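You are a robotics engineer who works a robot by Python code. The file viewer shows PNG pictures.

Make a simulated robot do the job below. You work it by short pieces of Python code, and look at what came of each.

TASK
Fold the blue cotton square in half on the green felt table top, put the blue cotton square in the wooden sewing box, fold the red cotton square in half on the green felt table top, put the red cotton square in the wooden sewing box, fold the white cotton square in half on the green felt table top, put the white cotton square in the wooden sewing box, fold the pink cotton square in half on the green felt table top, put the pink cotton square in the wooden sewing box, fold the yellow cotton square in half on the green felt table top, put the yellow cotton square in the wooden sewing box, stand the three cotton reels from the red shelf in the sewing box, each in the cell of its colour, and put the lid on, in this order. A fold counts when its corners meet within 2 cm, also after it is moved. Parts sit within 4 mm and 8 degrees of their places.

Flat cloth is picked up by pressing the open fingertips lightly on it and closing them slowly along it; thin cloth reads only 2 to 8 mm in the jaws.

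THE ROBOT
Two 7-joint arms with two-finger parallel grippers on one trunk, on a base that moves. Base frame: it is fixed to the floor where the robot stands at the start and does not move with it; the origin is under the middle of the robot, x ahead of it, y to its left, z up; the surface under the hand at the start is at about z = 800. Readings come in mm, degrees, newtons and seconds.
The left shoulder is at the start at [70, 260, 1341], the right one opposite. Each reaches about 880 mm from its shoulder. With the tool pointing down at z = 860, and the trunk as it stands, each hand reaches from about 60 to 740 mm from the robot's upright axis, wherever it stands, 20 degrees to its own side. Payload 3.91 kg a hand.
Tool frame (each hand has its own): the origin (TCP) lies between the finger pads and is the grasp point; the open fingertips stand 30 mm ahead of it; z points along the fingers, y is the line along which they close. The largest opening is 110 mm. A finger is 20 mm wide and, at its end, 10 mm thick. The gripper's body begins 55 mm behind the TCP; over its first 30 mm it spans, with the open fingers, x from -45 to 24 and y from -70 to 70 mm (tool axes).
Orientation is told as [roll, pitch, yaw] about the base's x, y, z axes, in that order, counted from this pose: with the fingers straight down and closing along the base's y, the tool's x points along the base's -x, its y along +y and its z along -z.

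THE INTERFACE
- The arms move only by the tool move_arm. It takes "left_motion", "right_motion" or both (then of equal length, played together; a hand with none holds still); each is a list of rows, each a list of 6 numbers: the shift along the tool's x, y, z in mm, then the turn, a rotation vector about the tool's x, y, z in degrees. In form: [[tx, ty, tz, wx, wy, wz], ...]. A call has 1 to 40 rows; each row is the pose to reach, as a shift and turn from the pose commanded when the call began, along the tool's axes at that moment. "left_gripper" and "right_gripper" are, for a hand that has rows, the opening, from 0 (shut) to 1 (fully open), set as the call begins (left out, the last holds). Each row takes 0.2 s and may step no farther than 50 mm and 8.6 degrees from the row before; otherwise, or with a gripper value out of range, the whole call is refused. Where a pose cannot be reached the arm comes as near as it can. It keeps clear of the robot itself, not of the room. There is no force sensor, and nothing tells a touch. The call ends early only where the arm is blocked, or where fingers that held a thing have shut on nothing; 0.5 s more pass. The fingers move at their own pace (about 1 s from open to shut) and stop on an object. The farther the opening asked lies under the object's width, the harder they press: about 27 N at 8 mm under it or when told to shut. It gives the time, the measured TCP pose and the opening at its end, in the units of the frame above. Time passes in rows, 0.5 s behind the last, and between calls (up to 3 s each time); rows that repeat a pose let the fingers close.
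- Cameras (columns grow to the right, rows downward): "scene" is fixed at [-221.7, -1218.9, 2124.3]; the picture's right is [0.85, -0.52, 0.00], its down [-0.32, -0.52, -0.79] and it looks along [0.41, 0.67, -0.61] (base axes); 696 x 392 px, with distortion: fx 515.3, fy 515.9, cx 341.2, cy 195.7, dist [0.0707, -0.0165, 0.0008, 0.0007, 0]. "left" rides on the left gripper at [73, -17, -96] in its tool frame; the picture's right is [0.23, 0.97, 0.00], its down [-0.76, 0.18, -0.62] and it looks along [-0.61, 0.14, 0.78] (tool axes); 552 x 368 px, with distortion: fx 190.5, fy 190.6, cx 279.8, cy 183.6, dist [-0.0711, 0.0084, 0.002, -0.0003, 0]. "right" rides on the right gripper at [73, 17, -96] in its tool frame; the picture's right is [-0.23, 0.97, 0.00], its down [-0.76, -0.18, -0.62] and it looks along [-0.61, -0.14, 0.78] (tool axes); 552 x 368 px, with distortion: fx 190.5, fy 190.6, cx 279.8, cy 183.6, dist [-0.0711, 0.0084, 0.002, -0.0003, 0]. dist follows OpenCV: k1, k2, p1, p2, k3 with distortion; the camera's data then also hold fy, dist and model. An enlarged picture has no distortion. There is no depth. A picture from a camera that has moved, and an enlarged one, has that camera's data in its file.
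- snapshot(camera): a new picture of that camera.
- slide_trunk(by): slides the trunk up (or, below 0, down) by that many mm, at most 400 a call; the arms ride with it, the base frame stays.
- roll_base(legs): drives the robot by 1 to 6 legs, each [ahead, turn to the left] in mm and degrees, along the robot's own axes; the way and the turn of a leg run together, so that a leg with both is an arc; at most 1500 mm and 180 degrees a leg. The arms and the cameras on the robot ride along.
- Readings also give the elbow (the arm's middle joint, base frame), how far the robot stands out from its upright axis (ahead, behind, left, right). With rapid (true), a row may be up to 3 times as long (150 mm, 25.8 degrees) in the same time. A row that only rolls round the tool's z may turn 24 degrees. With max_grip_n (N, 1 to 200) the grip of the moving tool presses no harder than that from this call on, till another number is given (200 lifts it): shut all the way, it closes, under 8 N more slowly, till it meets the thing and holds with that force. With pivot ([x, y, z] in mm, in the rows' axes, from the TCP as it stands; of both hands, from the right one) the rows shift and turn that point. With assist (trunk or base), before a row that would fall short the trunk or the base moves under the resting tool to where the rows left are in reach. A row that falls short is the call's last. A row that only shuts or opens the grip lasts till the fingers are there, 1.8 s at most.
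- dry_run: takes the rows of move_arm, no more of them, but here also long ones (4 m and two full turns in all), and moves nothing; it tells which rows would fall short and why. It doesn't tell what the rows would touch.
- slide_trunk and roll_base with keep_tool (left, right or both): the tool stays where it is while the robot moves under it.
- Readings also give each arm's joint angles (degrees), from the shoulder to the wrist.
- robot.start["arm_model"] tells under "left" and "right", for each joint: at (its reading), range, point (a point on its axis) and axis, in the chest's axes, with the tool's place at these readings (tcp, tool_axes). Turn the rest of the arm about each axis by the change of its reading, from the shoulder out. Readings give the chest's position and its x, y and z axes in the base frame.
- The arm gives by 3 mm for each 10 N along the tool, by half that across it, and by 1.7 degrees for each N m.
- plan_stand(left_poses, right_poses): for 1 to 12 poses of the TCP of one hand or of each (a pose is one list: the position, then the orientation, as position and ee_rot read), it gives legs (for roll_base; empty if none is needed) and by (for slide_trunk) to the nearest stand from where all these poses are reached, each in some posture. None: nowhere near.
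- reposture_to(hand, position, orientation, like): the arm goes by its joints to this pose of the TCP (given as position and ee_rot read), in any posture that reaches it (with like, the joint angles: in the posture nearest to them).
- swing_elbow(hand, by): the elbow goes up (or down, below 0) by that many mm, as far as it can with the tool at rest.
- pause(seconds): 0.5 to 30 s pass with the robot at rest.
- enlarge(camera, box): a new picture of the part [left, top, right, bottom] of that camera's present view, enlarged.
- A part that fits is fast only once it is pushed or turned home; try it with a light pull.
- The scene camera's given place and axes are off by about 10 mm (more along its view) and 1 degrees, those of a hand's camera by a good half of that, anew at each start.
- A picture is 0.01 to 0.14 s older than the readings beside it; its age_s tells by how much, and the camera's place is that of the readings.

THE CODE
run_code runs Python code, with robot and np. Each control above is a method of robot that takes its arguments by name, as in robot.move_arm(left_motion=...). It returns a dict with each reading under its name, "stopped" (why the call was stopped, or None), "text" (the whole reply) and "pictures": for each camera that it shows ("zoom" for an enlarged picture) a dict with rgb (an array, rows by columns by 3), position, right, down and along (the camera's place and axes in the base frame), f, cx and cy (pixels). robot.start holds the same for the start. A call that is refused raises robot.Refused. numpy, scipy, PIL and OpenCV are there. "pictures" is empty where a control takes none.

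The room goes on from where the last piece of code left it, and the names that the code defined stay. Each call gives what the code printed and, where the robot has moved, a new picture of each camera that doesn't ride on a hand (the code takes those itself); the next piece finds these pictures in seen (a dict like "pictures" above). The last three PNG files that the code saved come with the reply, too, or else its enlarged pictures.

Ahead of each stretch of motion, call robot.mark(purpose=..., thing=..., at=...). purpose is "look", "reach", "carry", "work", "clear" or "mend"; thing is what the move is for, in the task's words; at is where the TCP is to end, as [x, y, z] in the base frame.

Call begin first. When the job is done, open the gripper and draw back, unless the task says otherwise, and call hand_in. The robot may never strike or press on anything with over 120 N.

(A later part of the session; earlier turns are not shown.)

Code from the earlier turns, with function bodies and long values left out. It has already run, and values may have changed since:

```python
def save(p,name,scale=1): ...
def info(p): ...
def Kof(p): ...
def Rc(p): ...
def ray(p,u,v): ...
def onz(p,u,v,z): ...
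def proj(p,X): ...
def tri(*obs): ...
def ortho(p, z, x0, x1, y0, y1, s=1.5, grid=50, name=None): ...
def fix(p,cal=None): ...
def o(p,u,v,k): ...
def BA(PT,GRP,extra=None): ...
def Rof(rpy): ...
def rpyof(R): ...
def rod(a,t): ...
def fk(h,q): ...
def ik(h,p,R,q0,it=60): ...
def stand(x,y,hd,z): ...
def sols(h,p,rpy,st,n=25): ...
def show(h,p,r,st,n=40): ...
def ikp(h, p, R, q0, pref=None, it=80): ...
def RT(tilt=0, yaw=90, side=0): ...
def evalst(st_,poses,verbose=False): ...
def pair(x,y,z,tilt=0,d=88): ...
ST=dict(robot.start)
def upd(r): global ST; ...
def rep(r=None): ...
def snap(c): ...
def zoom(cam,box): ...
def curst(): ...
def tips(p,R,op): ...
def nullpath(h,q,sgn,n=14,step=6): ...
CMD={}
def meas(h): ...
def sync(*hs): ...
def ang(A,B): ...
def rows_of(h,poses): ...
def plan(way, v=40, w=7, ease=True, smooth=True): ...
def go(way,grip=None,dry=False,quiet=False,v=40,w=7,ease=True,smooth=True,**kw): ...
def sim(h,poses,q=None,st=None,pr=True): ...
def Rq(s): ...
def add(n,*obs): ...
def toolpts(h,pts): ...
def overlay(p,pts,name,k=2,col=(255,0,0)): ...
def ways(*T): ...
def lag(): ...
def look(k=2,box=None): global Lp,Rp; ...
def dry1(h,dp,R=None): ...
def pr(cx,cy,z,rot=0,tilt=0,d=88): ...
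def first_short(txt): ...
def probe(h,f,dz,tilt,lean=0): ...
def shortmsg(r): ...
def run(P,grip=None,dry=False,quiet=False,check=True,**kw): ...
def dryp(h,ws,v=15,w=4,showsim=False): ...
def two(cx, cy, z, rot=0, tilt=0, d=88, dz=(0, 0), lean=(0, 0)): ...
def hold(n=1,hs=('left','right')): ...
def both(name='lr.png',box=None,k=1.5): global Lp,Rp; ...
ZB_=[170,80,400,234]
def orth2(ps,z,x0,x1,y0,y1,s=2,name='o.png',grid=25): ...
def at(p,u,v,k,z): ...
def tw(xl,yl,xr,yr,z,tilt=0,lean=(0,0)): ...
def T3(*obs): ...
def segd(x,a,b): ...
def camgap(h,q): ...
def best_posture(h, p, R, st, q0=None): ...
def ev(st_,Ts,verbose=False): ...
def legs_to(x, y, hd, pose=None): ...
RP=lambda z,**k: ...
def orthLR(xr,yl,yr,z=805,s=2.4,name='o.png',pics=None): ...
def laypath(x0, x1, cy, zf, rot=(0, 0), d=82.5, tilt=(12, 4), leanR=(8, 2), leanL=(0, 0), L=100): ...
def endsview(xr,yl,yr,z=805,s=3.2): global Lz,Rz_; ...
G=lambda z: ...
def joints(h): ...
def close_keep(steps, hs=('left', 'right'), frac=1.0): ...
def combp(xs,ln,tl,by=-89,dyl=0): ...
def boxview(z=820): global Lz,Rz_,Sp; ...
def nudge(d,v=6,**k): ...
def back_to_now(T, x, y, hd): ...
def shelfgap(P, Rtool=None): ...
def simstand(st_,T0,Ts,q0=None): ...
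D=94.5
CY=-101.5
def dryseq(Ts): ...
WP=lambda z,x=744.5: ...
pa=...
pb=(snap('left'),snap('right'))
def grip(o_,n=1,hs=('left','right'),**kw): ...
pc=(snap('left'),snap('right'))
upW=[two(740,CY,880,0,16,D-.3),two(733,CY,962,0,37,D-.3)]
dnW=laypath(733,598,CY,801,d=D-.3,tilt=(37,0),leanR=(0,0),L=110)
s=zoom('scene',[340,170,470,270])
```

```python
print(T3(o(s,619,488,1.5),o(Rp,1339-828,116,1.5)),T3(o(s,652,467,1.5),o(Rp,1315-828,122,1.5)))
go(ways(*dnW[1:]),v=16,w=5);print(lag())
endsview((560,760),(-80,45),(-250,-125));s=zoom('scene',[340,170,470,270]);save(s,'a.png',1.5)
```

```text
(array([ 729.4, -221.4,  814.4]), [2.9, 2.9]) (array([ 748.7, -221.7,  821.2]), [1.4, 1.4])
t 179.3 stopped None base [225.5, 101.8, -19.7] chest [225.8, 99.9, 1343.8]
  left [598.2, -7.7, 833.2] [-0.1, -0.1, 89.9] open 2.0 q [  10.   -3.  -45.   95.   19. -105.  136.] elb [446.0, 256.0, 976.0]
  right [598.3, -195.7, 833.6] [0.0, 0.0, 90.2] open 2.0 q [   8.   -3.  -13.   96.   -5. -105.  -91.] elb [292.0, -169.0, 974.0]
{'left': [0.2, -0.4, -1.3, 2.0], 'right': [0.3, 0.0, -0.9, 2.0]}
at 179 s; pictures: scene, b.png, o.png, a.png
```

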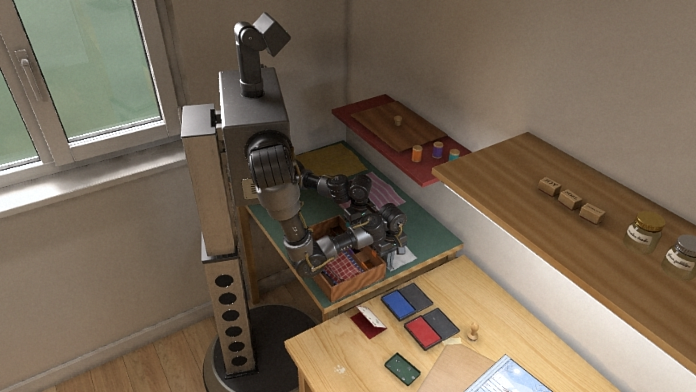

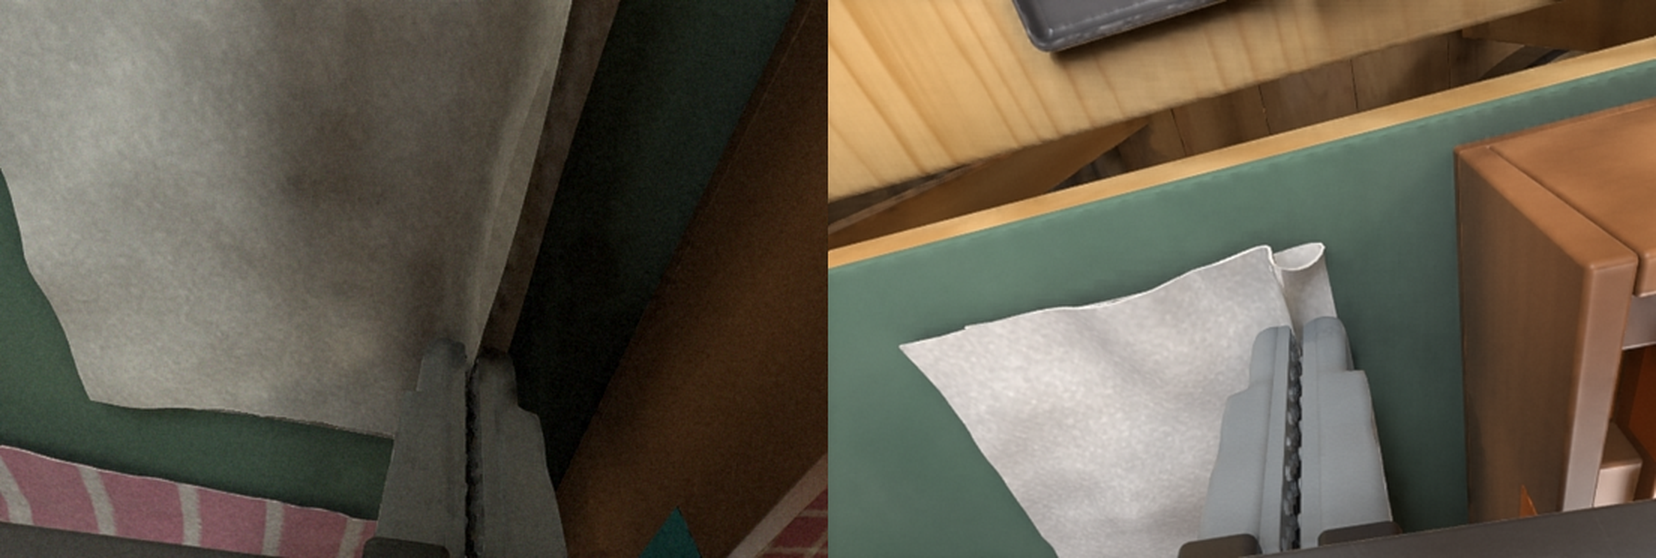

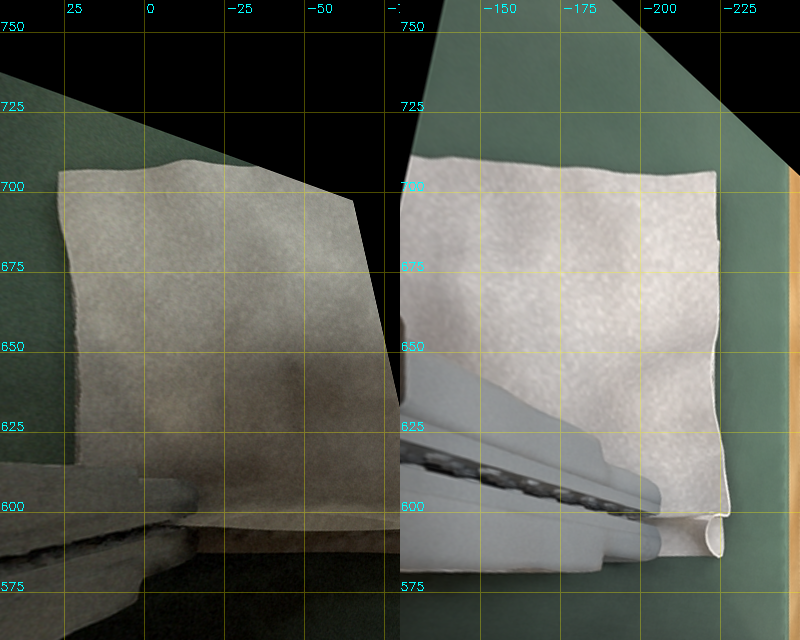

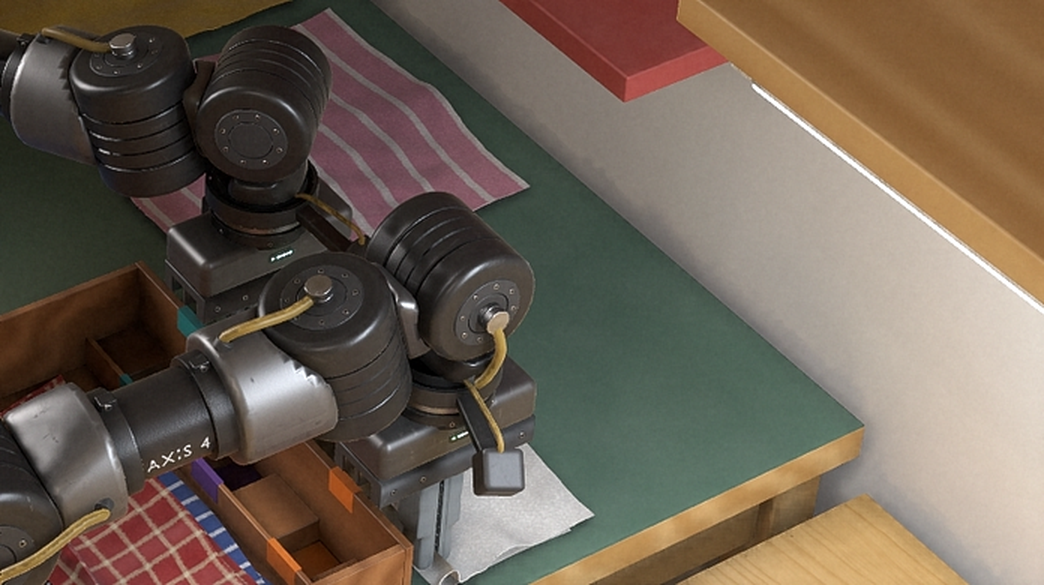

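```python
run(ways(two(595,CY,839,0,2,D-.3),two(590,CY,841,0,3,D-.3),two(586,CY,840,0,3,D-.3)),quiet=True);print(lag())
endsview((560,760),(-80,45),(-250,-125))
```

```text
{'left': [0.5, 0.1, 0.5, 2.0], 'right': [-0.3, 0.5, 0.3, 2.0]}
at 180 s; pictures: scene, b.png, o.png
```

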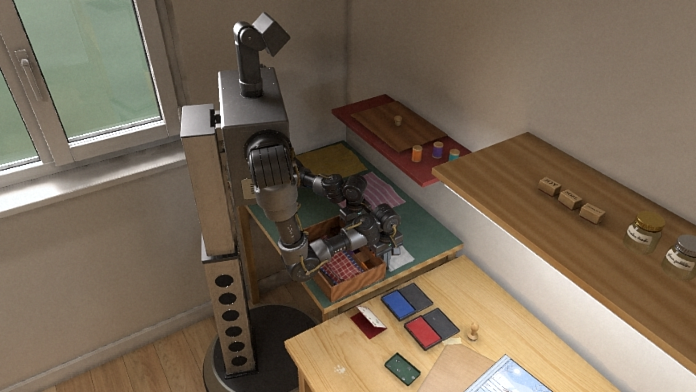

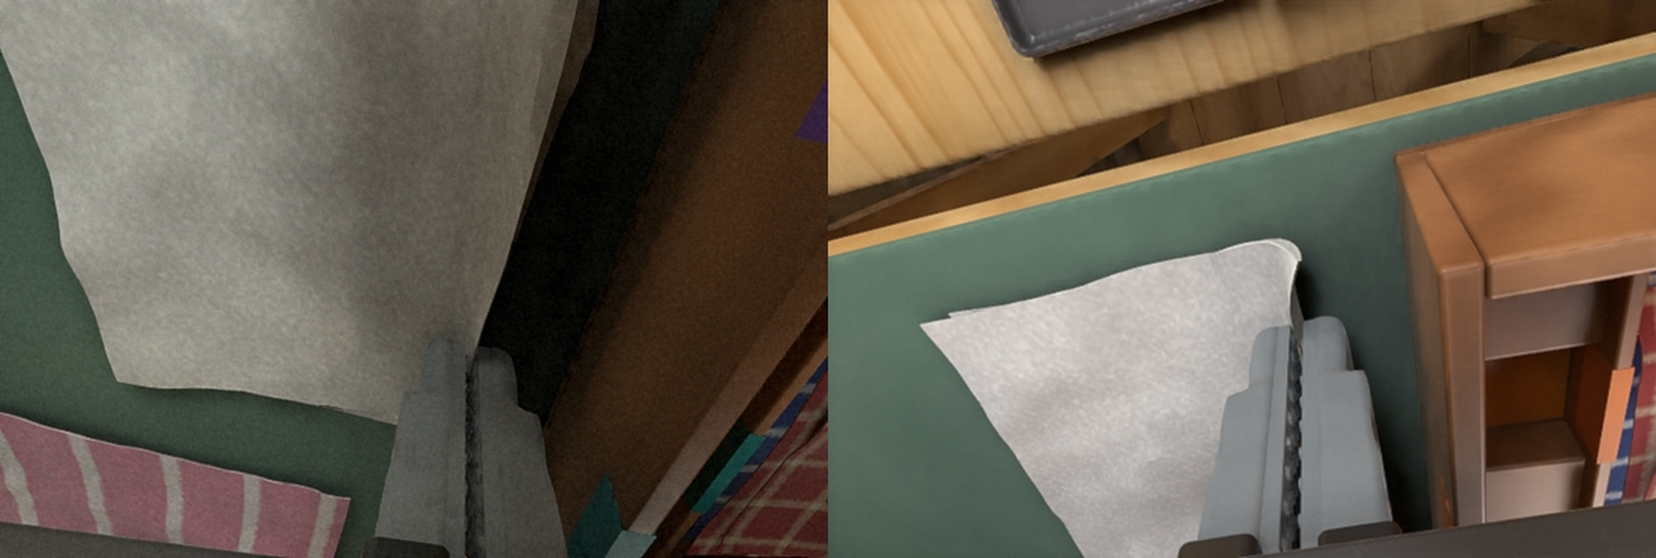

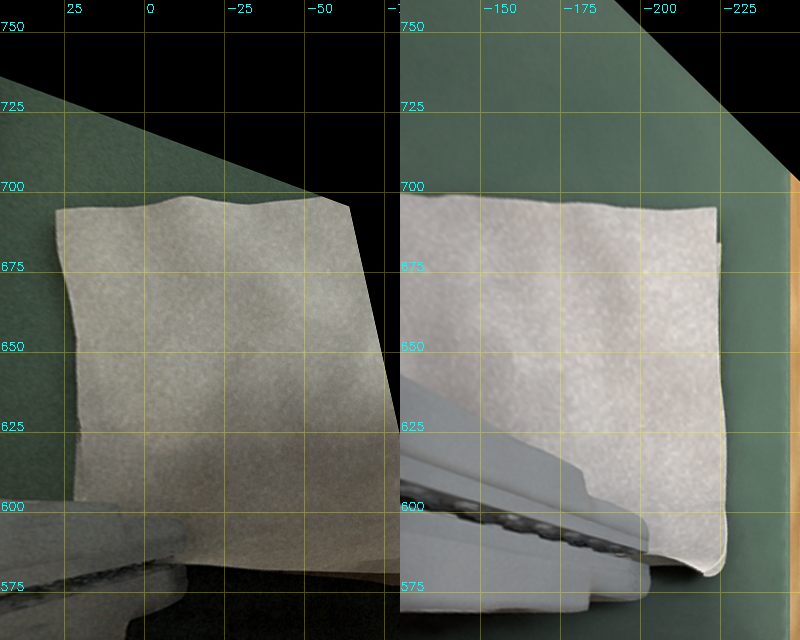

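```python
robot.mark(purpose='clear',thing='white cotton square',at=[594,-7,864])
run(ways(two(590,CY,840,0,1,D-.3),two(592,CY,842,0,0,D-.3),two(593,CY,853,0,0,D-.3),two(594,CY,864,0,0,D-.3)),grip={'left':22,'right':22},quiet=True);print(lag())
endsview((560,760),(-80,45),(-250,-125));s=zoom('scene',[360,225,430,275]);save(s,'a.png',1.5)
```

```text
{'left': [0.5, -0.0, -1.1, 21.8], 'right': [-0.1, -0.2, -0.8, 21.8]}
at 182 s; pictures: scene, b.png, o.png, a.png
```

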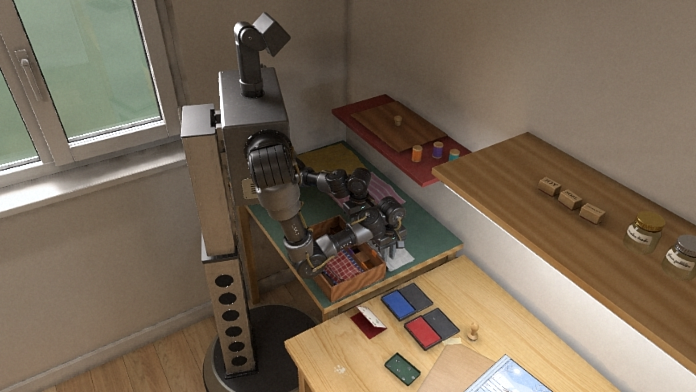

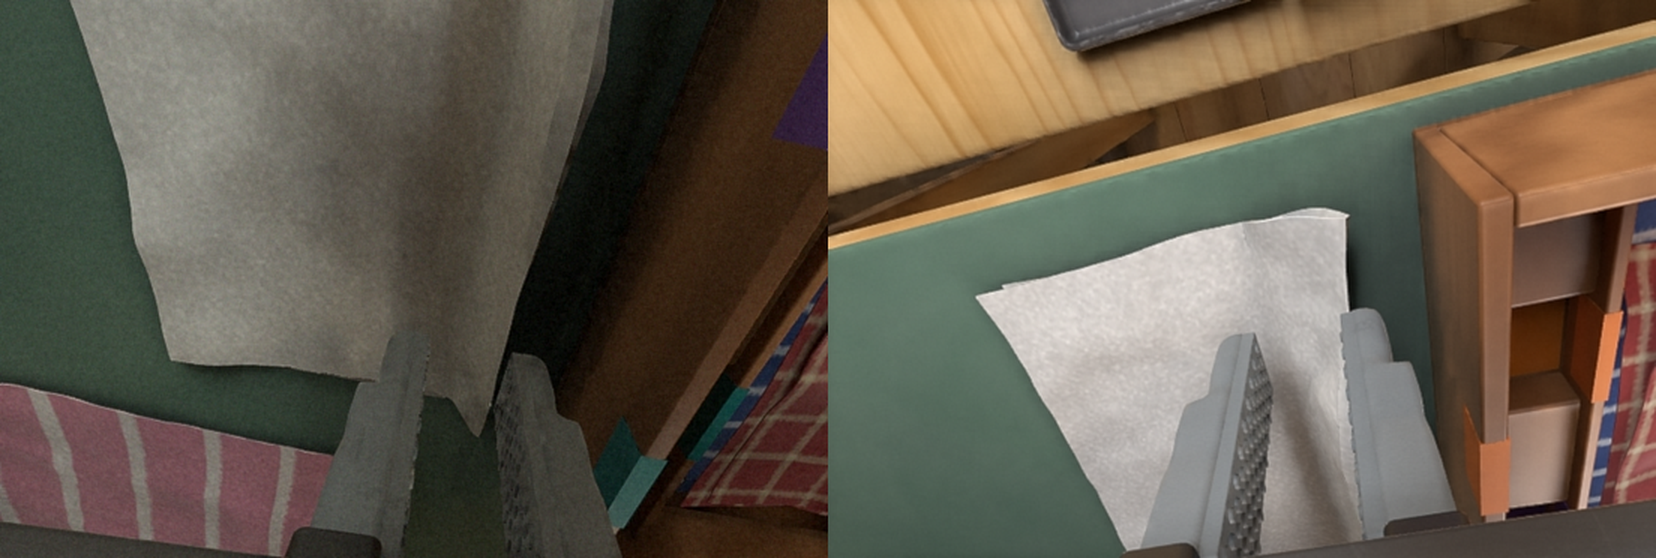

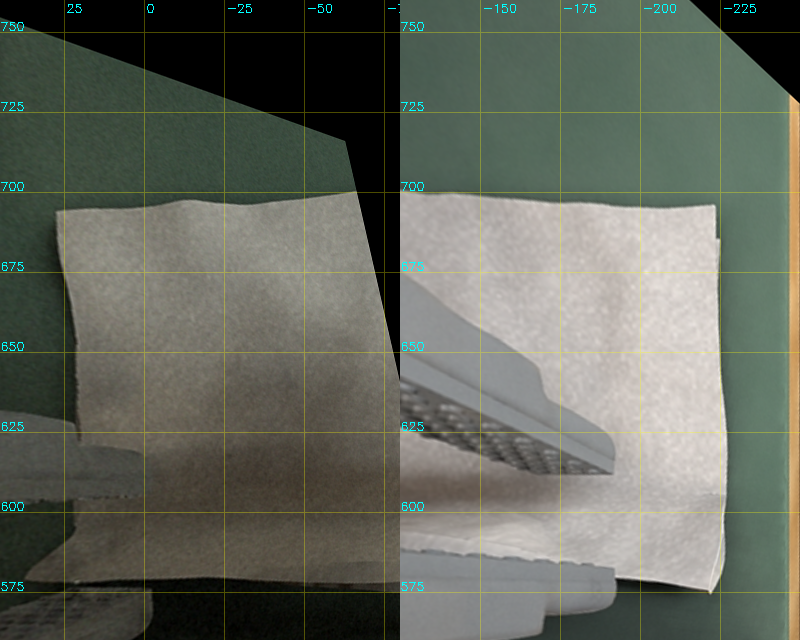

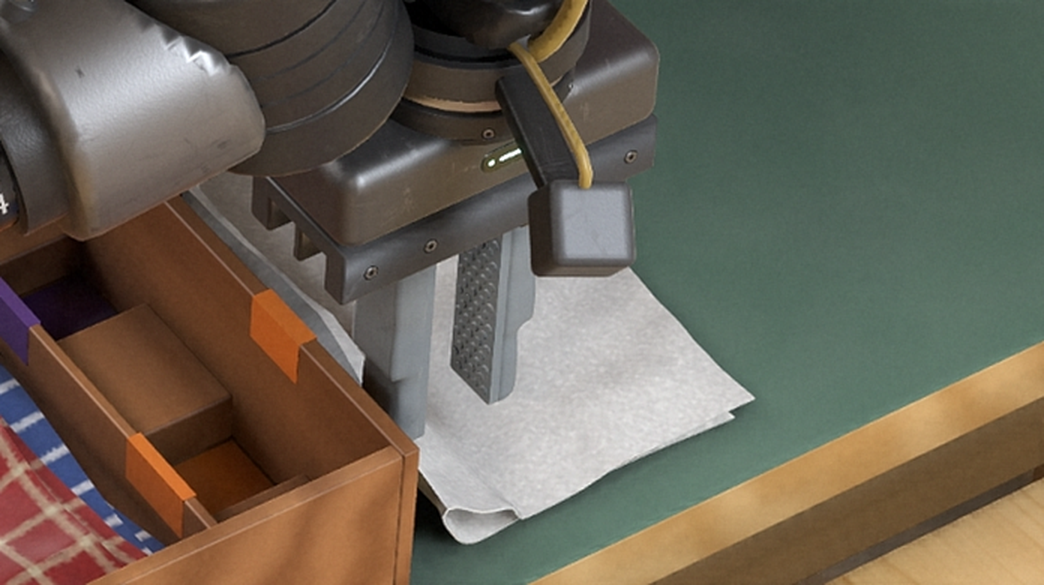

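```python
print('crease end',T3(o(s,443,516,1.5),o(Rz_,1349-828,214,1.5)))
print('left end',[at(Lz,478,436,1.5,z).round(0) for z in (810,820,830)])
robot.mark(purpose='reach',thing='white cotton square',at=[588,-7,835])
G=lambda z,x=587: two(x,CY,z,0,-6,D-1)
W=ways(two(590,CY,862,0,-4,D-.5),G(852),G(842),G(836))
run(W,grip={'left':29,'right':29},quiet=True);print(lag())
endsview((560,760),(-80,45),(-250,-125));s=zoom('scene',[360,225,430,275]);save(s,'a.png',1.5)
```

```text
crease end (array([ 574.6, -227.4,  822.6]), [0.2, 0.2])
left end [array([580.,  33., 810.]), array([582.,  26., 820.]), array([584.,  18., 830.])]
{'left': [0.2, 0.2, -1.1, 28.9], 'right': [-0.1, -0.1, -0.8, 28.9]}
at 183 s; pictures: scene, b.png, o.png, a.png
```

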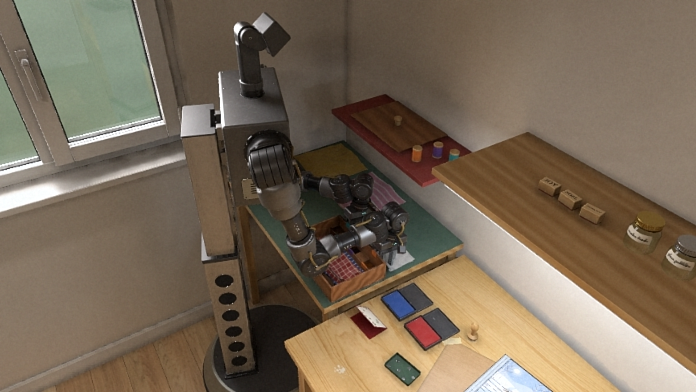

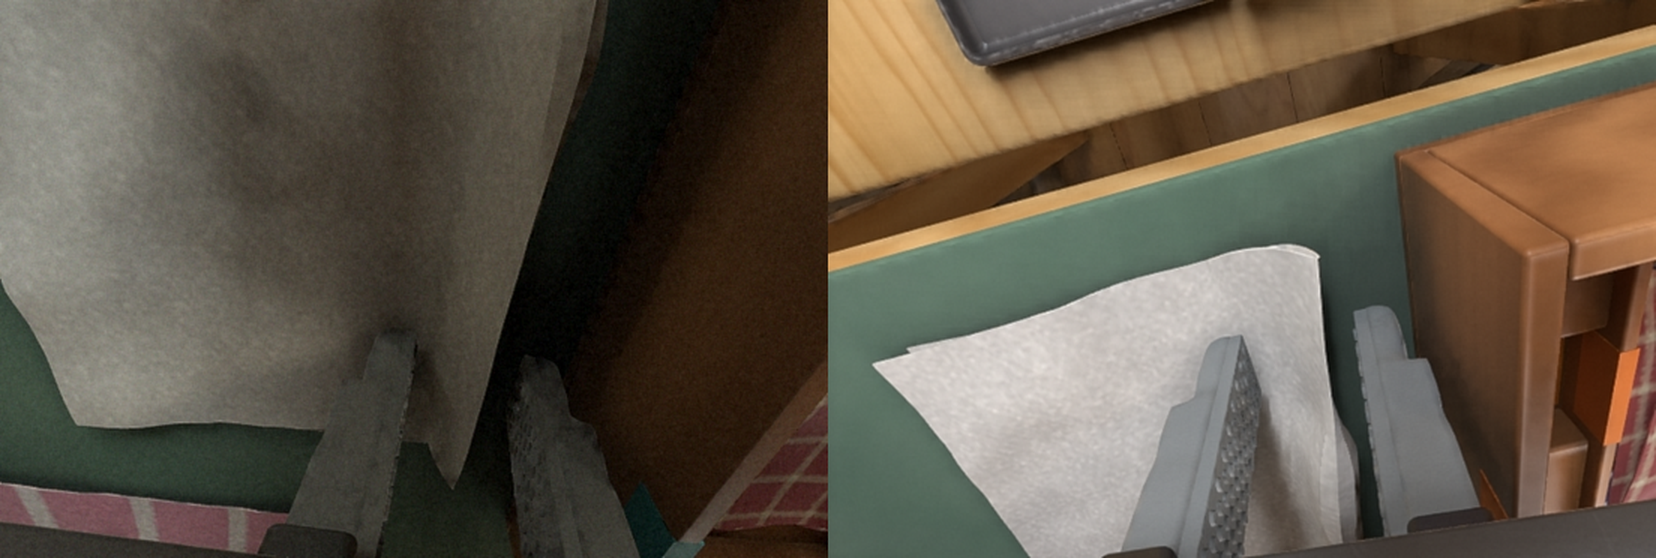

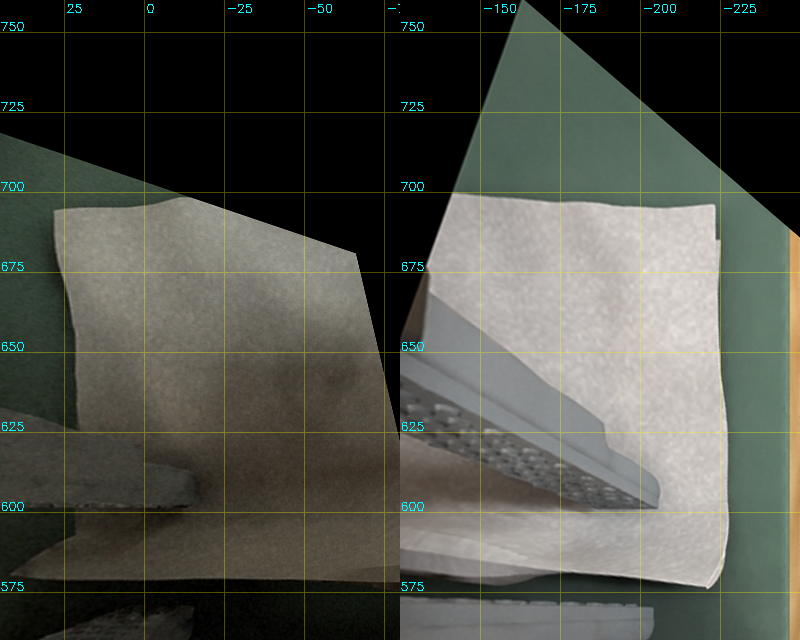

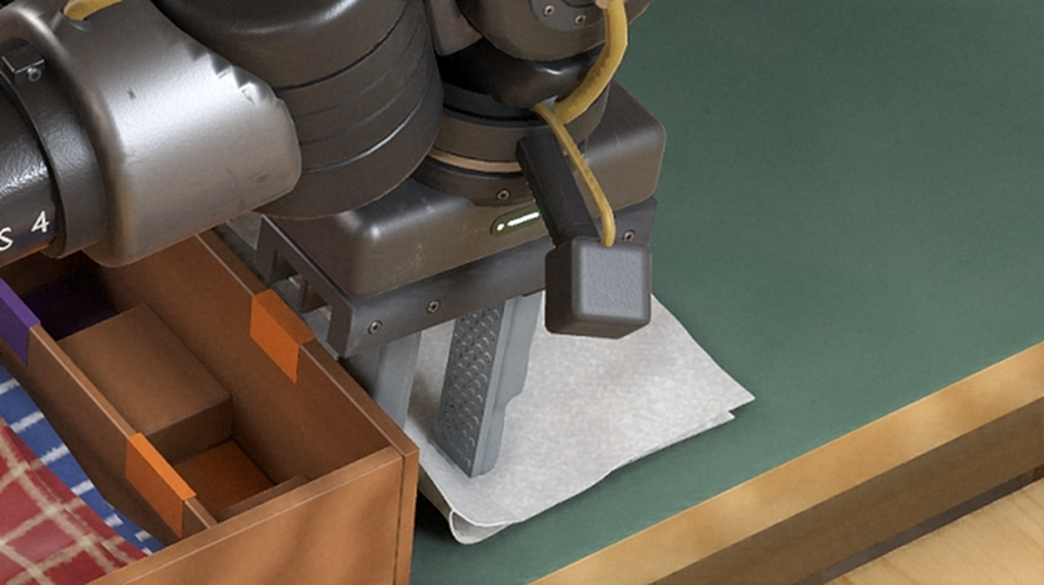

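```python
grip(16);run(ways(G(835,586),G(835,586)),grip={'left':0,'right':0},quiet=True,check=False);print(lag())
endsview((560,760),(-80,45),(-250,-125));s=zoom('scene',[360,225,430,275]);save(s,'a.png',1.5)
```

```text
{'left': [0.7, 0.6, -1.0, 2.0], 'right': [0.6, 0.3, -1.3, 2.0]}
at 184 s; pictures: scene, b.png, o.png, a.png
```

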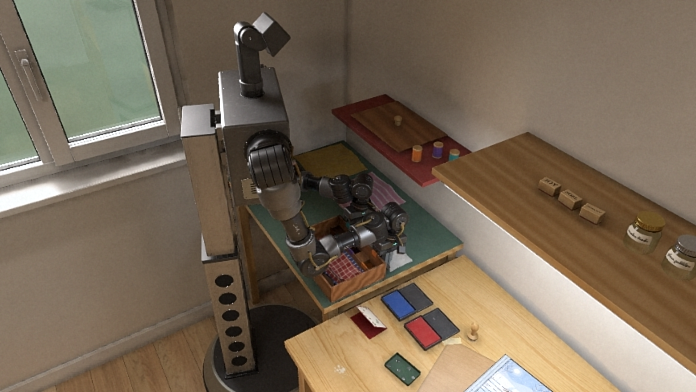

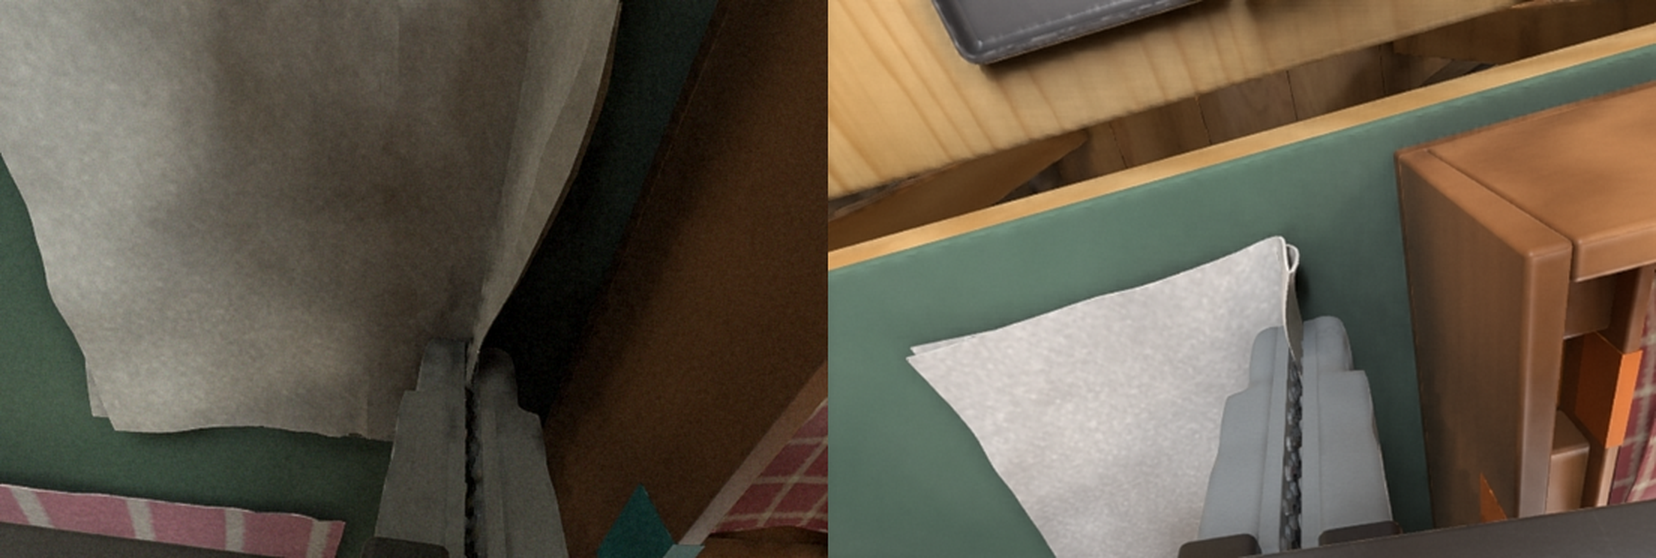

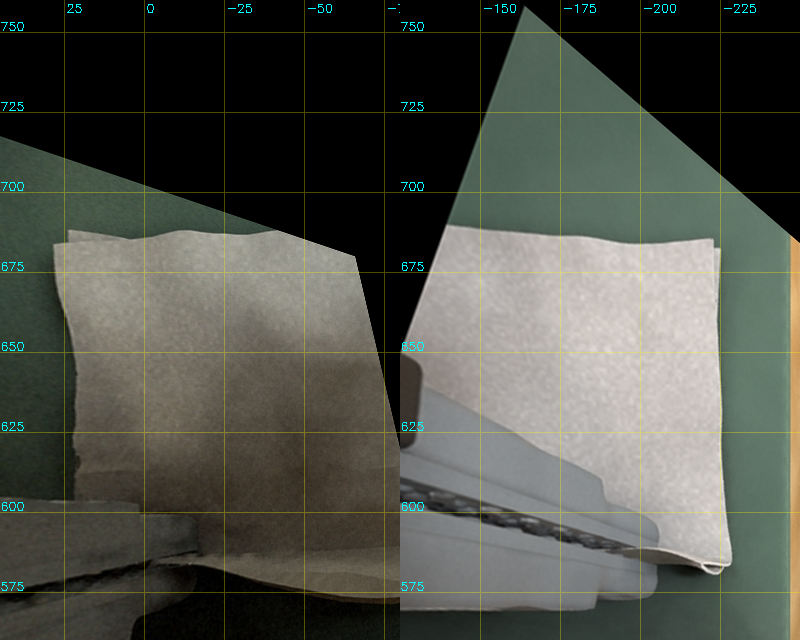

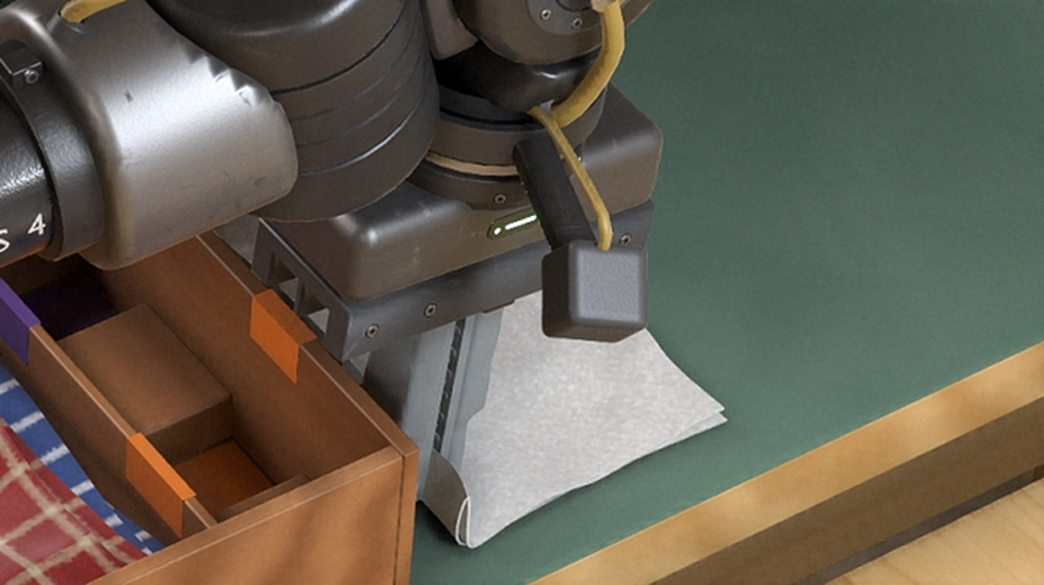

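```python
DW=D-1;BY=-90.5
def combW(xs=590,xe=378,ze=872,by=-90.5,d=93.5,tl=26,ln=-6):
    return [two(xs,by,1000,0,tl,d,lean=(0,ln)),two(522,by,975,0,18,d,lean=(0,ln*.7)),two(472,by,947,0,13,d,lean=(0,ln*.4)),two(428,by,914,0,8,d),two(398,by,887,0,4,d),two(xe,by,ze,0,1,d)]
for st_ in [(64,168,-26,1424),(64,168,-24,1424),(75,160,-25,1424),(60,140,-23,1424)]:
    print(st_,ev(st_,combW()))
    for h,v in simstand(st_,two(470,-50,1020,-6,20,DW),combW()).items(): print('   ',h,v)
robot.mark(purpose='carry',thing='white cotton square',at=[378,3,872])
up=[two(600,CY,875,0,4,DW),two(632,CY,940,0,20,DW)]
assert dryseq(up)
go(ways(*up),v=22,w=5,quiet=True);upd(robot.slide_trunk(by=80));sync();rep();both('b.png');s=zoom('scene',[320,170,450,280]);save(s,'a.png',1.5)
```

```text
(64, 168, -26, 1424) [13, 14, 10, 7, 11, 11, 11, 12, 9, 13, 7, 13]
    left {'ok': True, 'j2': -4, 'j5': (8, 12), 'j6': -112, 'j7': 157, 'cam': 159, 'shelf': 112, 'ymax': [332, 110, 43], 'ez': 1053}
    right {'ok': True, 'j2': -5, 'j5': (2, 7), 'j6': -100, 'j7': 106, 'cam': 127, 'shelf': 113, 'ymax': [-107, -127, -138], 'ez': 1049}
(64, 168, -24, 1424) [14, 15, 11, 9, 11, 13, 10, 14, 7, 14, 5, 15]
    left {'ok': True, 'j2': -5, 'j5': (8, 11), 'j6': -111, 'j7': 156, 'cam': 160, 'shelf': 112, 'ymax': [332, 110, 43], 'ez': 1055}
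    right {'ok': True, 'j2': -3, 'j5': (2, 7), 'j6': -100, 'j7': 106, 'cam': 126, 'shelf': 113, 'ymax': [-106, -127, -138], 'ez': 1047}
(75, 160, -25, 1424) [13, 13, 10, 10, 10, 13, 12, 14, 9, 15, 7, 15]
    left {'ok': True, 'j2': -3, 'j5': (8, 12), 'j6': -112, 'j7': 158, 'cam': 159, 'shelf': 112, 'ymax': [332, 110, 43], 'ez': 1051}
    right {'ok': True, 'j2': -3, 'j5': (2, 7), 'j6': -100, 'j7': 105, 'cam': 124, 'shelf': 113, 'ymax': [-111, -130, -138], 'ez': 1047}
(60, 140, -23, 1424) [14, 14, 11, 10, 11, 13, 12, 14, 10, 14, 8, 15]
    left {'ok': True, 'j2': -2, 'j5': (7, 10), 'j6': -111, 'j7': 155, 'cam': 160, 'shelf': 112, 'ymax': [329, 109, 43], 'ez': 1050}
    right {'ok': True, 'j2': -3, 'j5': (1, 6), 'j6': -100, 'j7': 100, 'cam': 120, 'shelf': 113, 'ymax': [-131, -136, -138], 'ez': 1047}
DRY every row is in reach
left ymax elb,j5,j6 [280.  63.  -6.] elb zmin 977.0 shelf gap 65 j5 -0.0 20.0 end q [  20.    5.  -56.  112.   -0. -113.  165.]
right ymax elb,j5,j6 [-159. -188. -195.] elb zmin 973.0 shelf gap 66 j5 -2.0 -2.0 end q [   6.   -4.  -13.  116.   -2. -104.  -95.]
t 187.8 stopped None base [225.5, 101.8, -19.7] chest [226.2, 99.9, 1424.5]
  left [622.6, -8.2, 1015.9] [-20.0, -0.1, 89.8] open 2.0 q [  25.    7.  -65.  112.   14. -115.  160.] elb [547.0, 282.0, 1087.0]
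  right [622.2, -195.2, 1016.0] [-19.7, 0.2, 90.1] open 2.0 q [   6.   -4.  -13.  116.   -2. -103.  -95.] elb [283.0, -161.0, 1053.0]
at 188 s; pictures: scene, b.png, a.png
```

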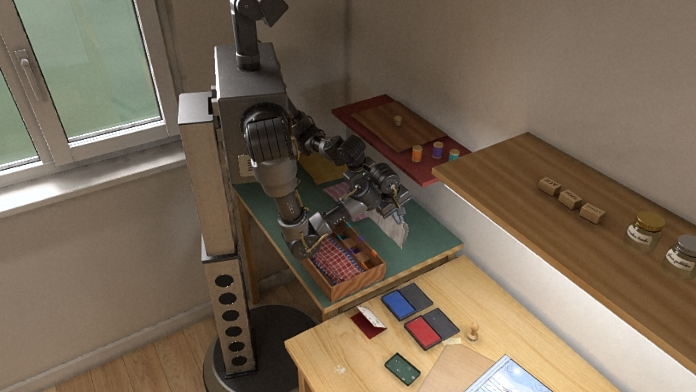

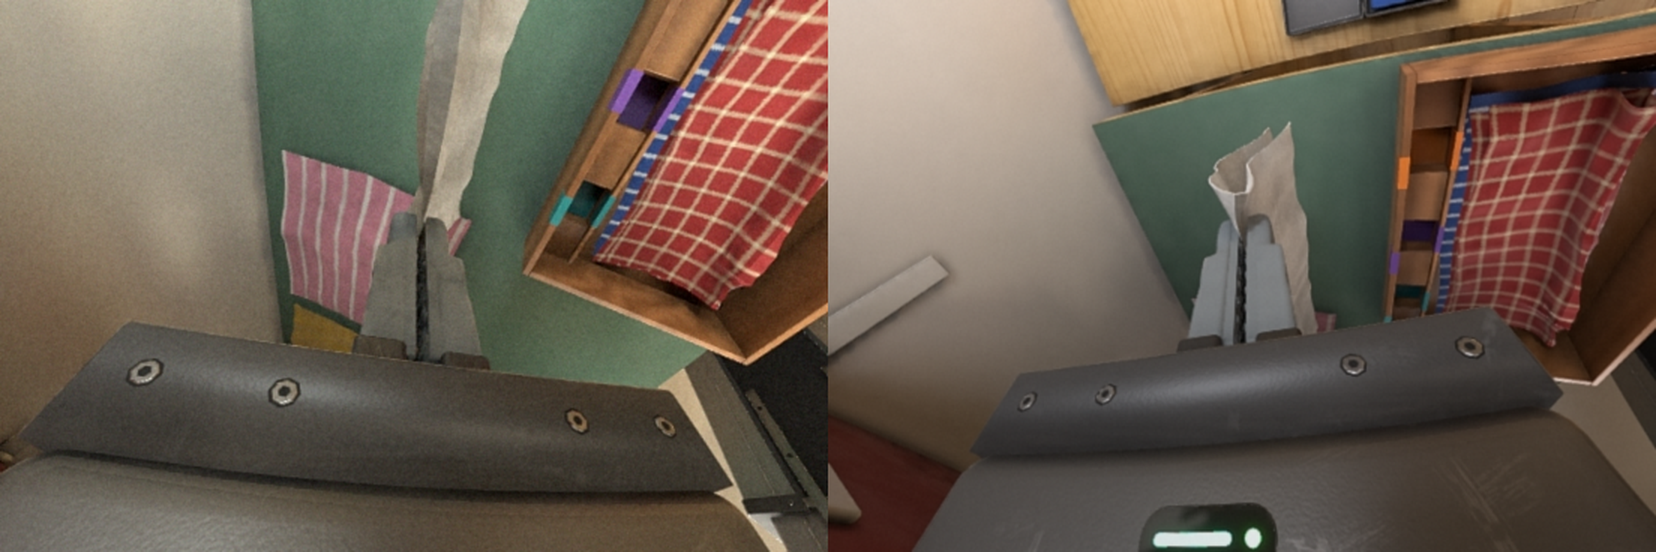

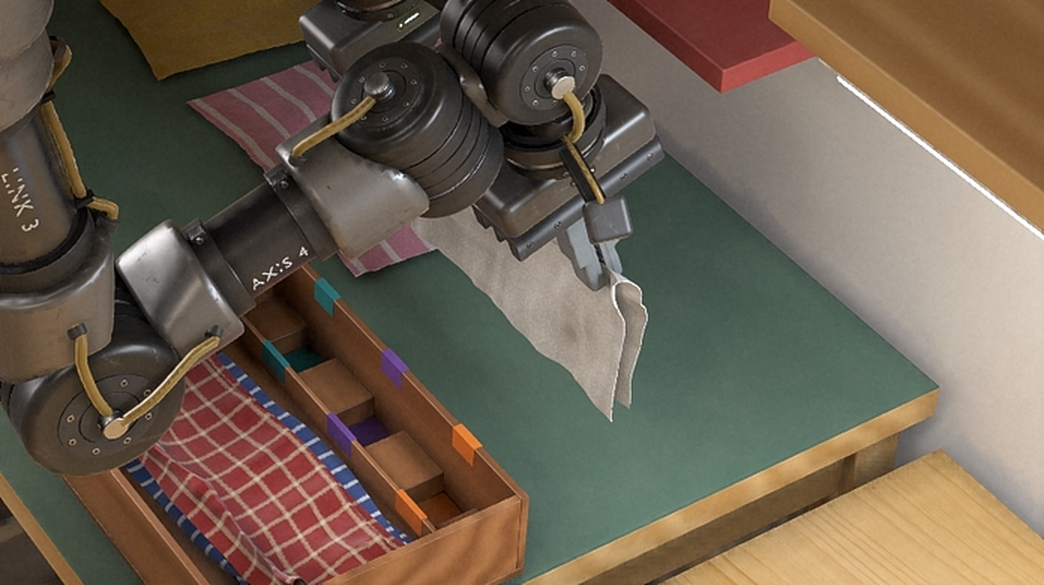

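```python
import time
rep()
```

```text
t 187.8 stopped None base [225.5, 101.8, -19.7] chest [226.2, 99.9, 1424.5]
  left [622.6, -8.2, 1015.9] [-20.0, -0.1, 89.8] open 2.0 q [  25.    7.  -65.  112.   14. -115.  160.] elb [547.0, 282.0, 1087.0]
  right [622.2, -195.2, 1016.0] [-19.7, 0.2, 90.1] open 2.0 q [   6.   -4.  -13.  116.   -2. -103.  -95.] elb [283.0, -161.0, 1053.0]
at 188 s; pictures: none, as the robot has not moved
```

```python
both('b.png')
Sp=zoom('scene',[250,120,490,320]);save(Sp,'a.png',1.3)
for st_ in [(75,160,-25,1424),(100,140,-24,1424),(60,150,-25,1424),(120,130,-22,1424)]:
    T0=back_to_now({h:CMD[h] for h in CMD},*st_[:3])
    print(st_, ev(st_,combW()))
    print(simstand(st_,combW()[0],combW()[1:]))
```

```text
(75, 160, -25, 1424) [13, 13, 10, 10, 10, 13, 12, 14, 9, 15, 7, 15]
{'left': {'ok': True, 'j2': -3, 'j5': (12, 15), 'j6': -105, 'j7': 156, 'cam': 165, 'shelf': 125, 'ymax': [302, 72, 3], 'ez': 1052}, 'right': {'ok': True, 'j2': -4, 'j5': (-8, -5), 'j6': -97, 'j7': 98, 'cam': 131, 'shelf': 125, 'ymax': [-104, -164, -162], 'ez': 1047}}
(100, 140, -24, 1424) [10, 10, 8, 15, 9, 16, 12, 15, 12, 16, 10, 16]
{'left': {'ok': True, 'j2': 0, 'j5': (13, 17), 'j6': -107, 'j7': 158, 'cam': 164, 'shelf': 125, 'ymax': [305, 72, 3], 'ez': 1048}, 'right': {'ok': True, 'j2': -2, 'j5': (-4, -2), 'j6': -98, 'j7': 98, 'cam': 129, 'shelf': 125, 'ymax': [-119, -165, -162], 'ez': 1044}}
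(60, 150, -25, 1424) [14, 14, 10, 8, 11, 11, 13, 12, 10, 13, 8, 14]
{'left': {'ok': True, 'j2': -2, 'j5': (11, 14), 'j6': -104, 'j7': 154, 'cam': 166, 'shelf': 125, 'ymax': [298, 71, 3], 'ez': 1051}, 'right': {'ok': True, 'j2': -4, 'j5': (-10, -6), 'j6': -97, 'j7': 95, 'cam': 129, 'shelf': 125, 'ymax': [-116, -168, -162], 'ez': 1048}}
(120, 130, -22, 1424) [9, 13, 7, 17, 8, 16, 11, 16, 12, 17, 11, 17]
{'left': {'ok': True, 'j2': 0, 'j5': (14, 18), 'j6': -108, 'j7': 160, 'cam': 163, 'shelf': 125, 'ymax': [306, 73, 3], 'ez': 1047}, 'right': {'ok': True, 'j2': 0, 'j5': (-1, 0), 'j6': -98, 'j7': 99, 'cam': 127, 'shelf': 125, 'ymax': [-128, -167, -162], 'ez': 1044}}
at 188 s; pictures: b.png, a.png
```

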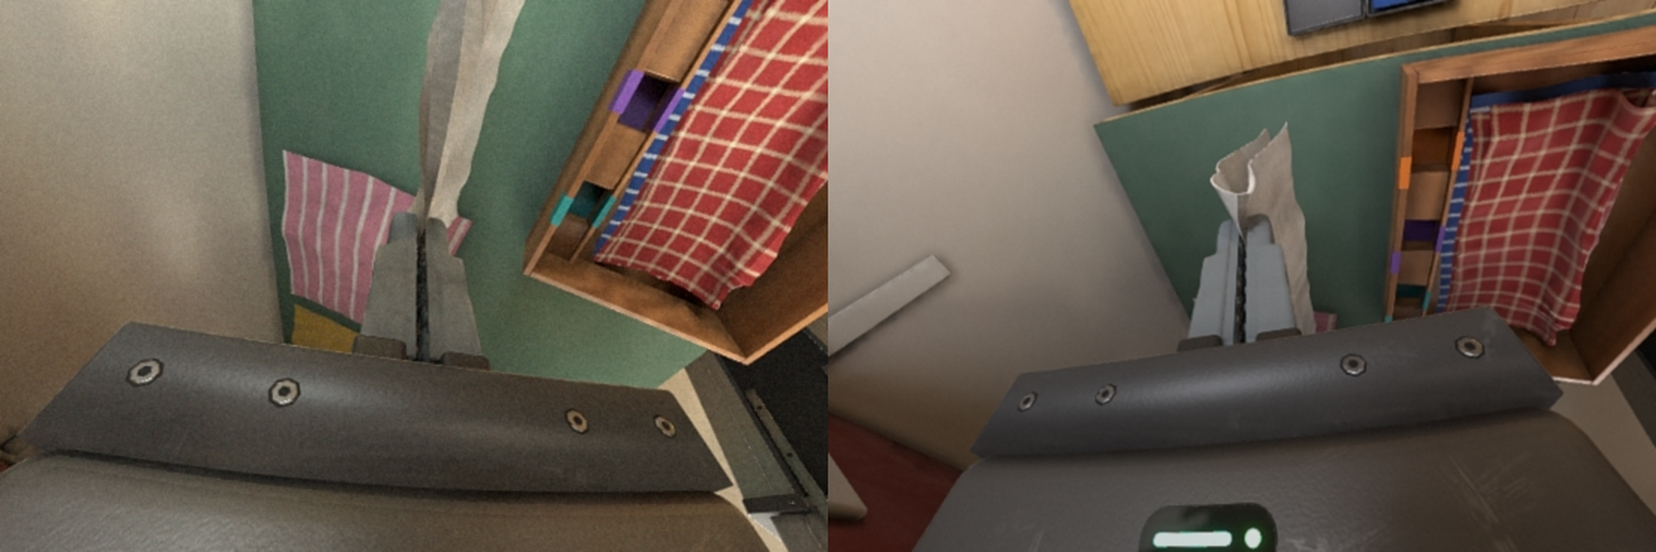

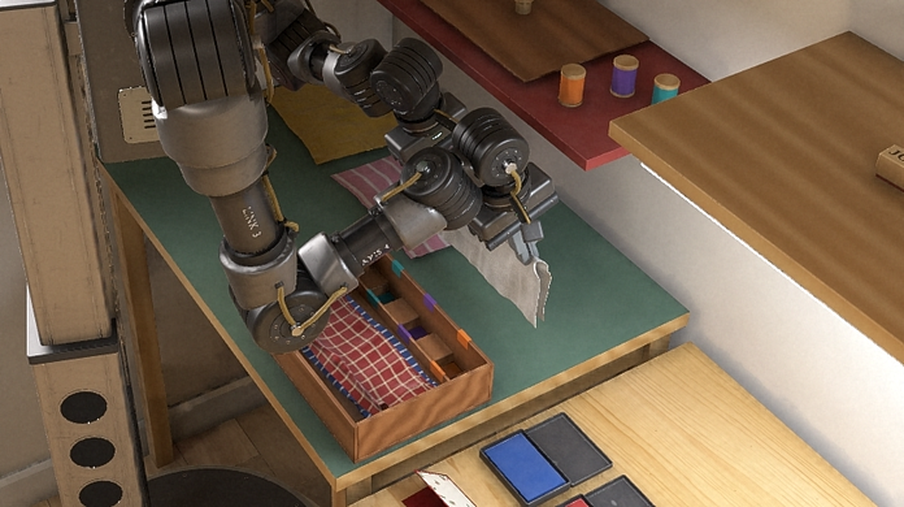

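```python
st_=(104,150,-24,1424)
print(ev(st_,[{h:CMD[h] for h in CMD}]+combW()))
print(simstand(st_,{h:CMD[h] for h in CMD},combW()))
robot.mark(purpose='carry',thing='white cotton square',at=[378,3,872])
r=upd(robot.roll_base(legs=[[-131,-4.3]],keep_tool='both'));print(r['text'][:300]);rep();sync()
print(dryseq(combW()))
both('b.png')
```

```text
[10, 1, 10, 10, 8, 16, 9, 16, 12, 15, 11, 16, 9, 16]
{'left': {'ok': True, 'j2': -1, 'j5': (8, 12), 'j6': -107, 'j7': 161, 'cam': 164, 'shelf': 73, 'ymax': [306, 74, 3], 'ez': 1049}, 'right': {'ok': True, 'j2': -6, 'j5': (0, 3), 'j6': -98, 'j7': 104, 'cam': 133, 'shelf': 72, 'ymax': [-114, -157, -161], 'ez': 1044}}
t: 192.2
left_position: [619.5, -8.0, 1016.7]
left_ee_rot: [-20.1, 0.1, 89.8]
left_opening: 2.0
left_joint angles: [29.3, 2.5, -47.8, 93.7, 15.8, -105.5, 143.6]
left_elbow: [454.0, 270.0, 1104.0]
right_position: [618.5, -195.2, 1017.0]
right_ee_rot: [-20.0, 0.1, 90.0]
right_opening: 2.0
right_joint 
t 192.2 stopped None base [97.9, 150.5, -24.0] chest [101.4, 149.3, 1424.5]
  left [619.5, -8.0, 1016.7] [-20.1, 0.1, 89.8] open 2.0 q [  29.    2.  -48.   94.   16. -106.  144.] elb [454.0, 270.0, 1104.0]
  right [618.5, -195.2, 1017.0] [-20.0, 0.1, 90.0] open 2.0 q [ 26.  -9.  -9.  85.  -4. -93. -99.] elb [263.0, -134.0, 1104.0]
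DRY every row is in reach
left ymax elb,j5,j6 [305.  72.   3.] elb zmin 1051.0 shelf gap 76 j5 16.0 21.0 end q [  6.  -2. -58.  93.  21. -98. 151.]
right ymax elb,j5,j6 [-112. -161. -162.] elb zmin 1045.0 shelf gap 76 j5 -3.0 -0.0 end q [  -3.    0.  -11.  102.   -3.  -98. -101.]
True
at 192 s; pictures: scene, b.png
```

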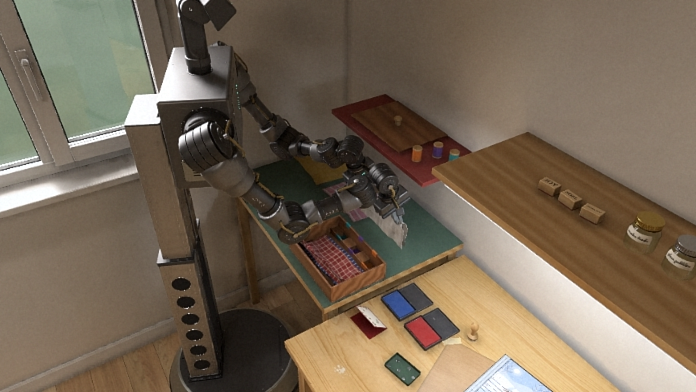

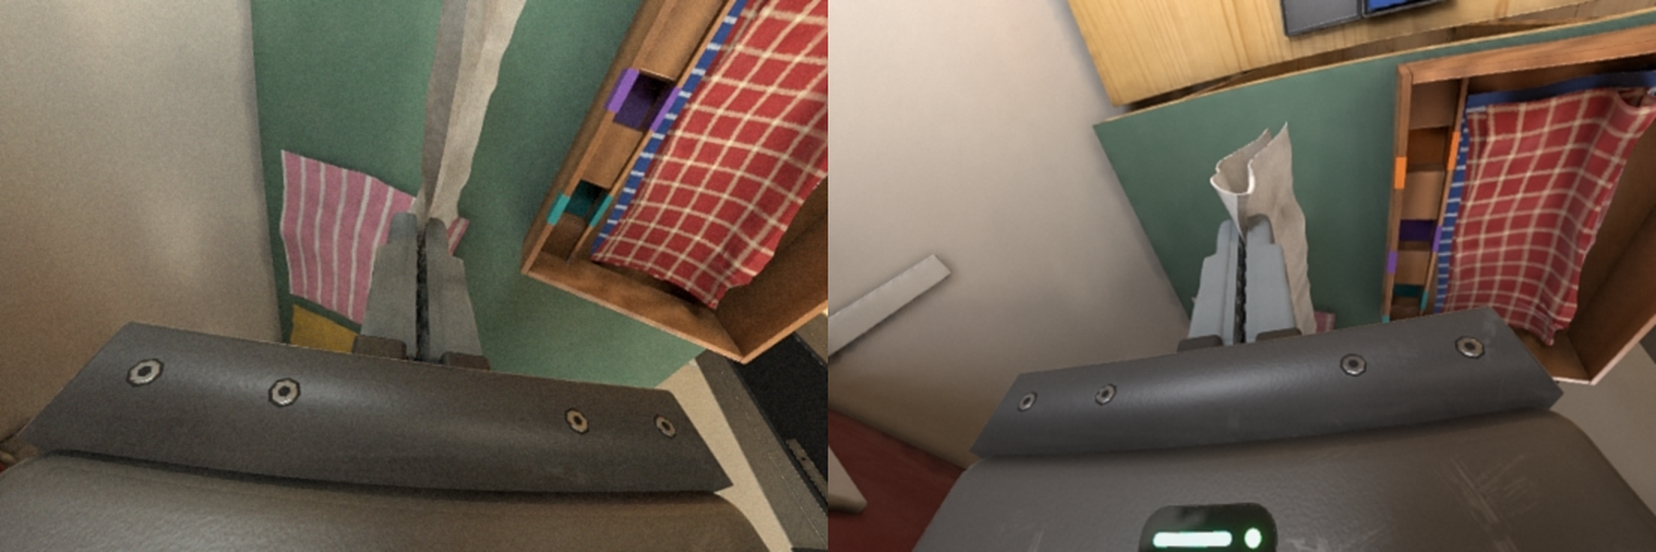

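```python
go(ways(*combW()),v=22,w=5)
boxview(830)
```

```text
t 196.2 stopped None base [97.9, 150.5, -24.0] chest [101.3, 149.2, 1424.5]
  left [376.9, 3.0, 871.6] [-1.3, -0.2, 89.8] open 2.0 q [  6.  -2. -59.  93.  22. -98. 151.] elb [306.0, 302.0, 1051.0]
  right [377.5, -183.8, 872.3] [-0.9, 0.1, 90.1] open 2.0 q [ -3.  -0. -10. 102.  -5. -98. -99.] elb [72.0, -114.0, 1045.0]
at 196 s; pictures: scene, b.png, o.png, a.png
```

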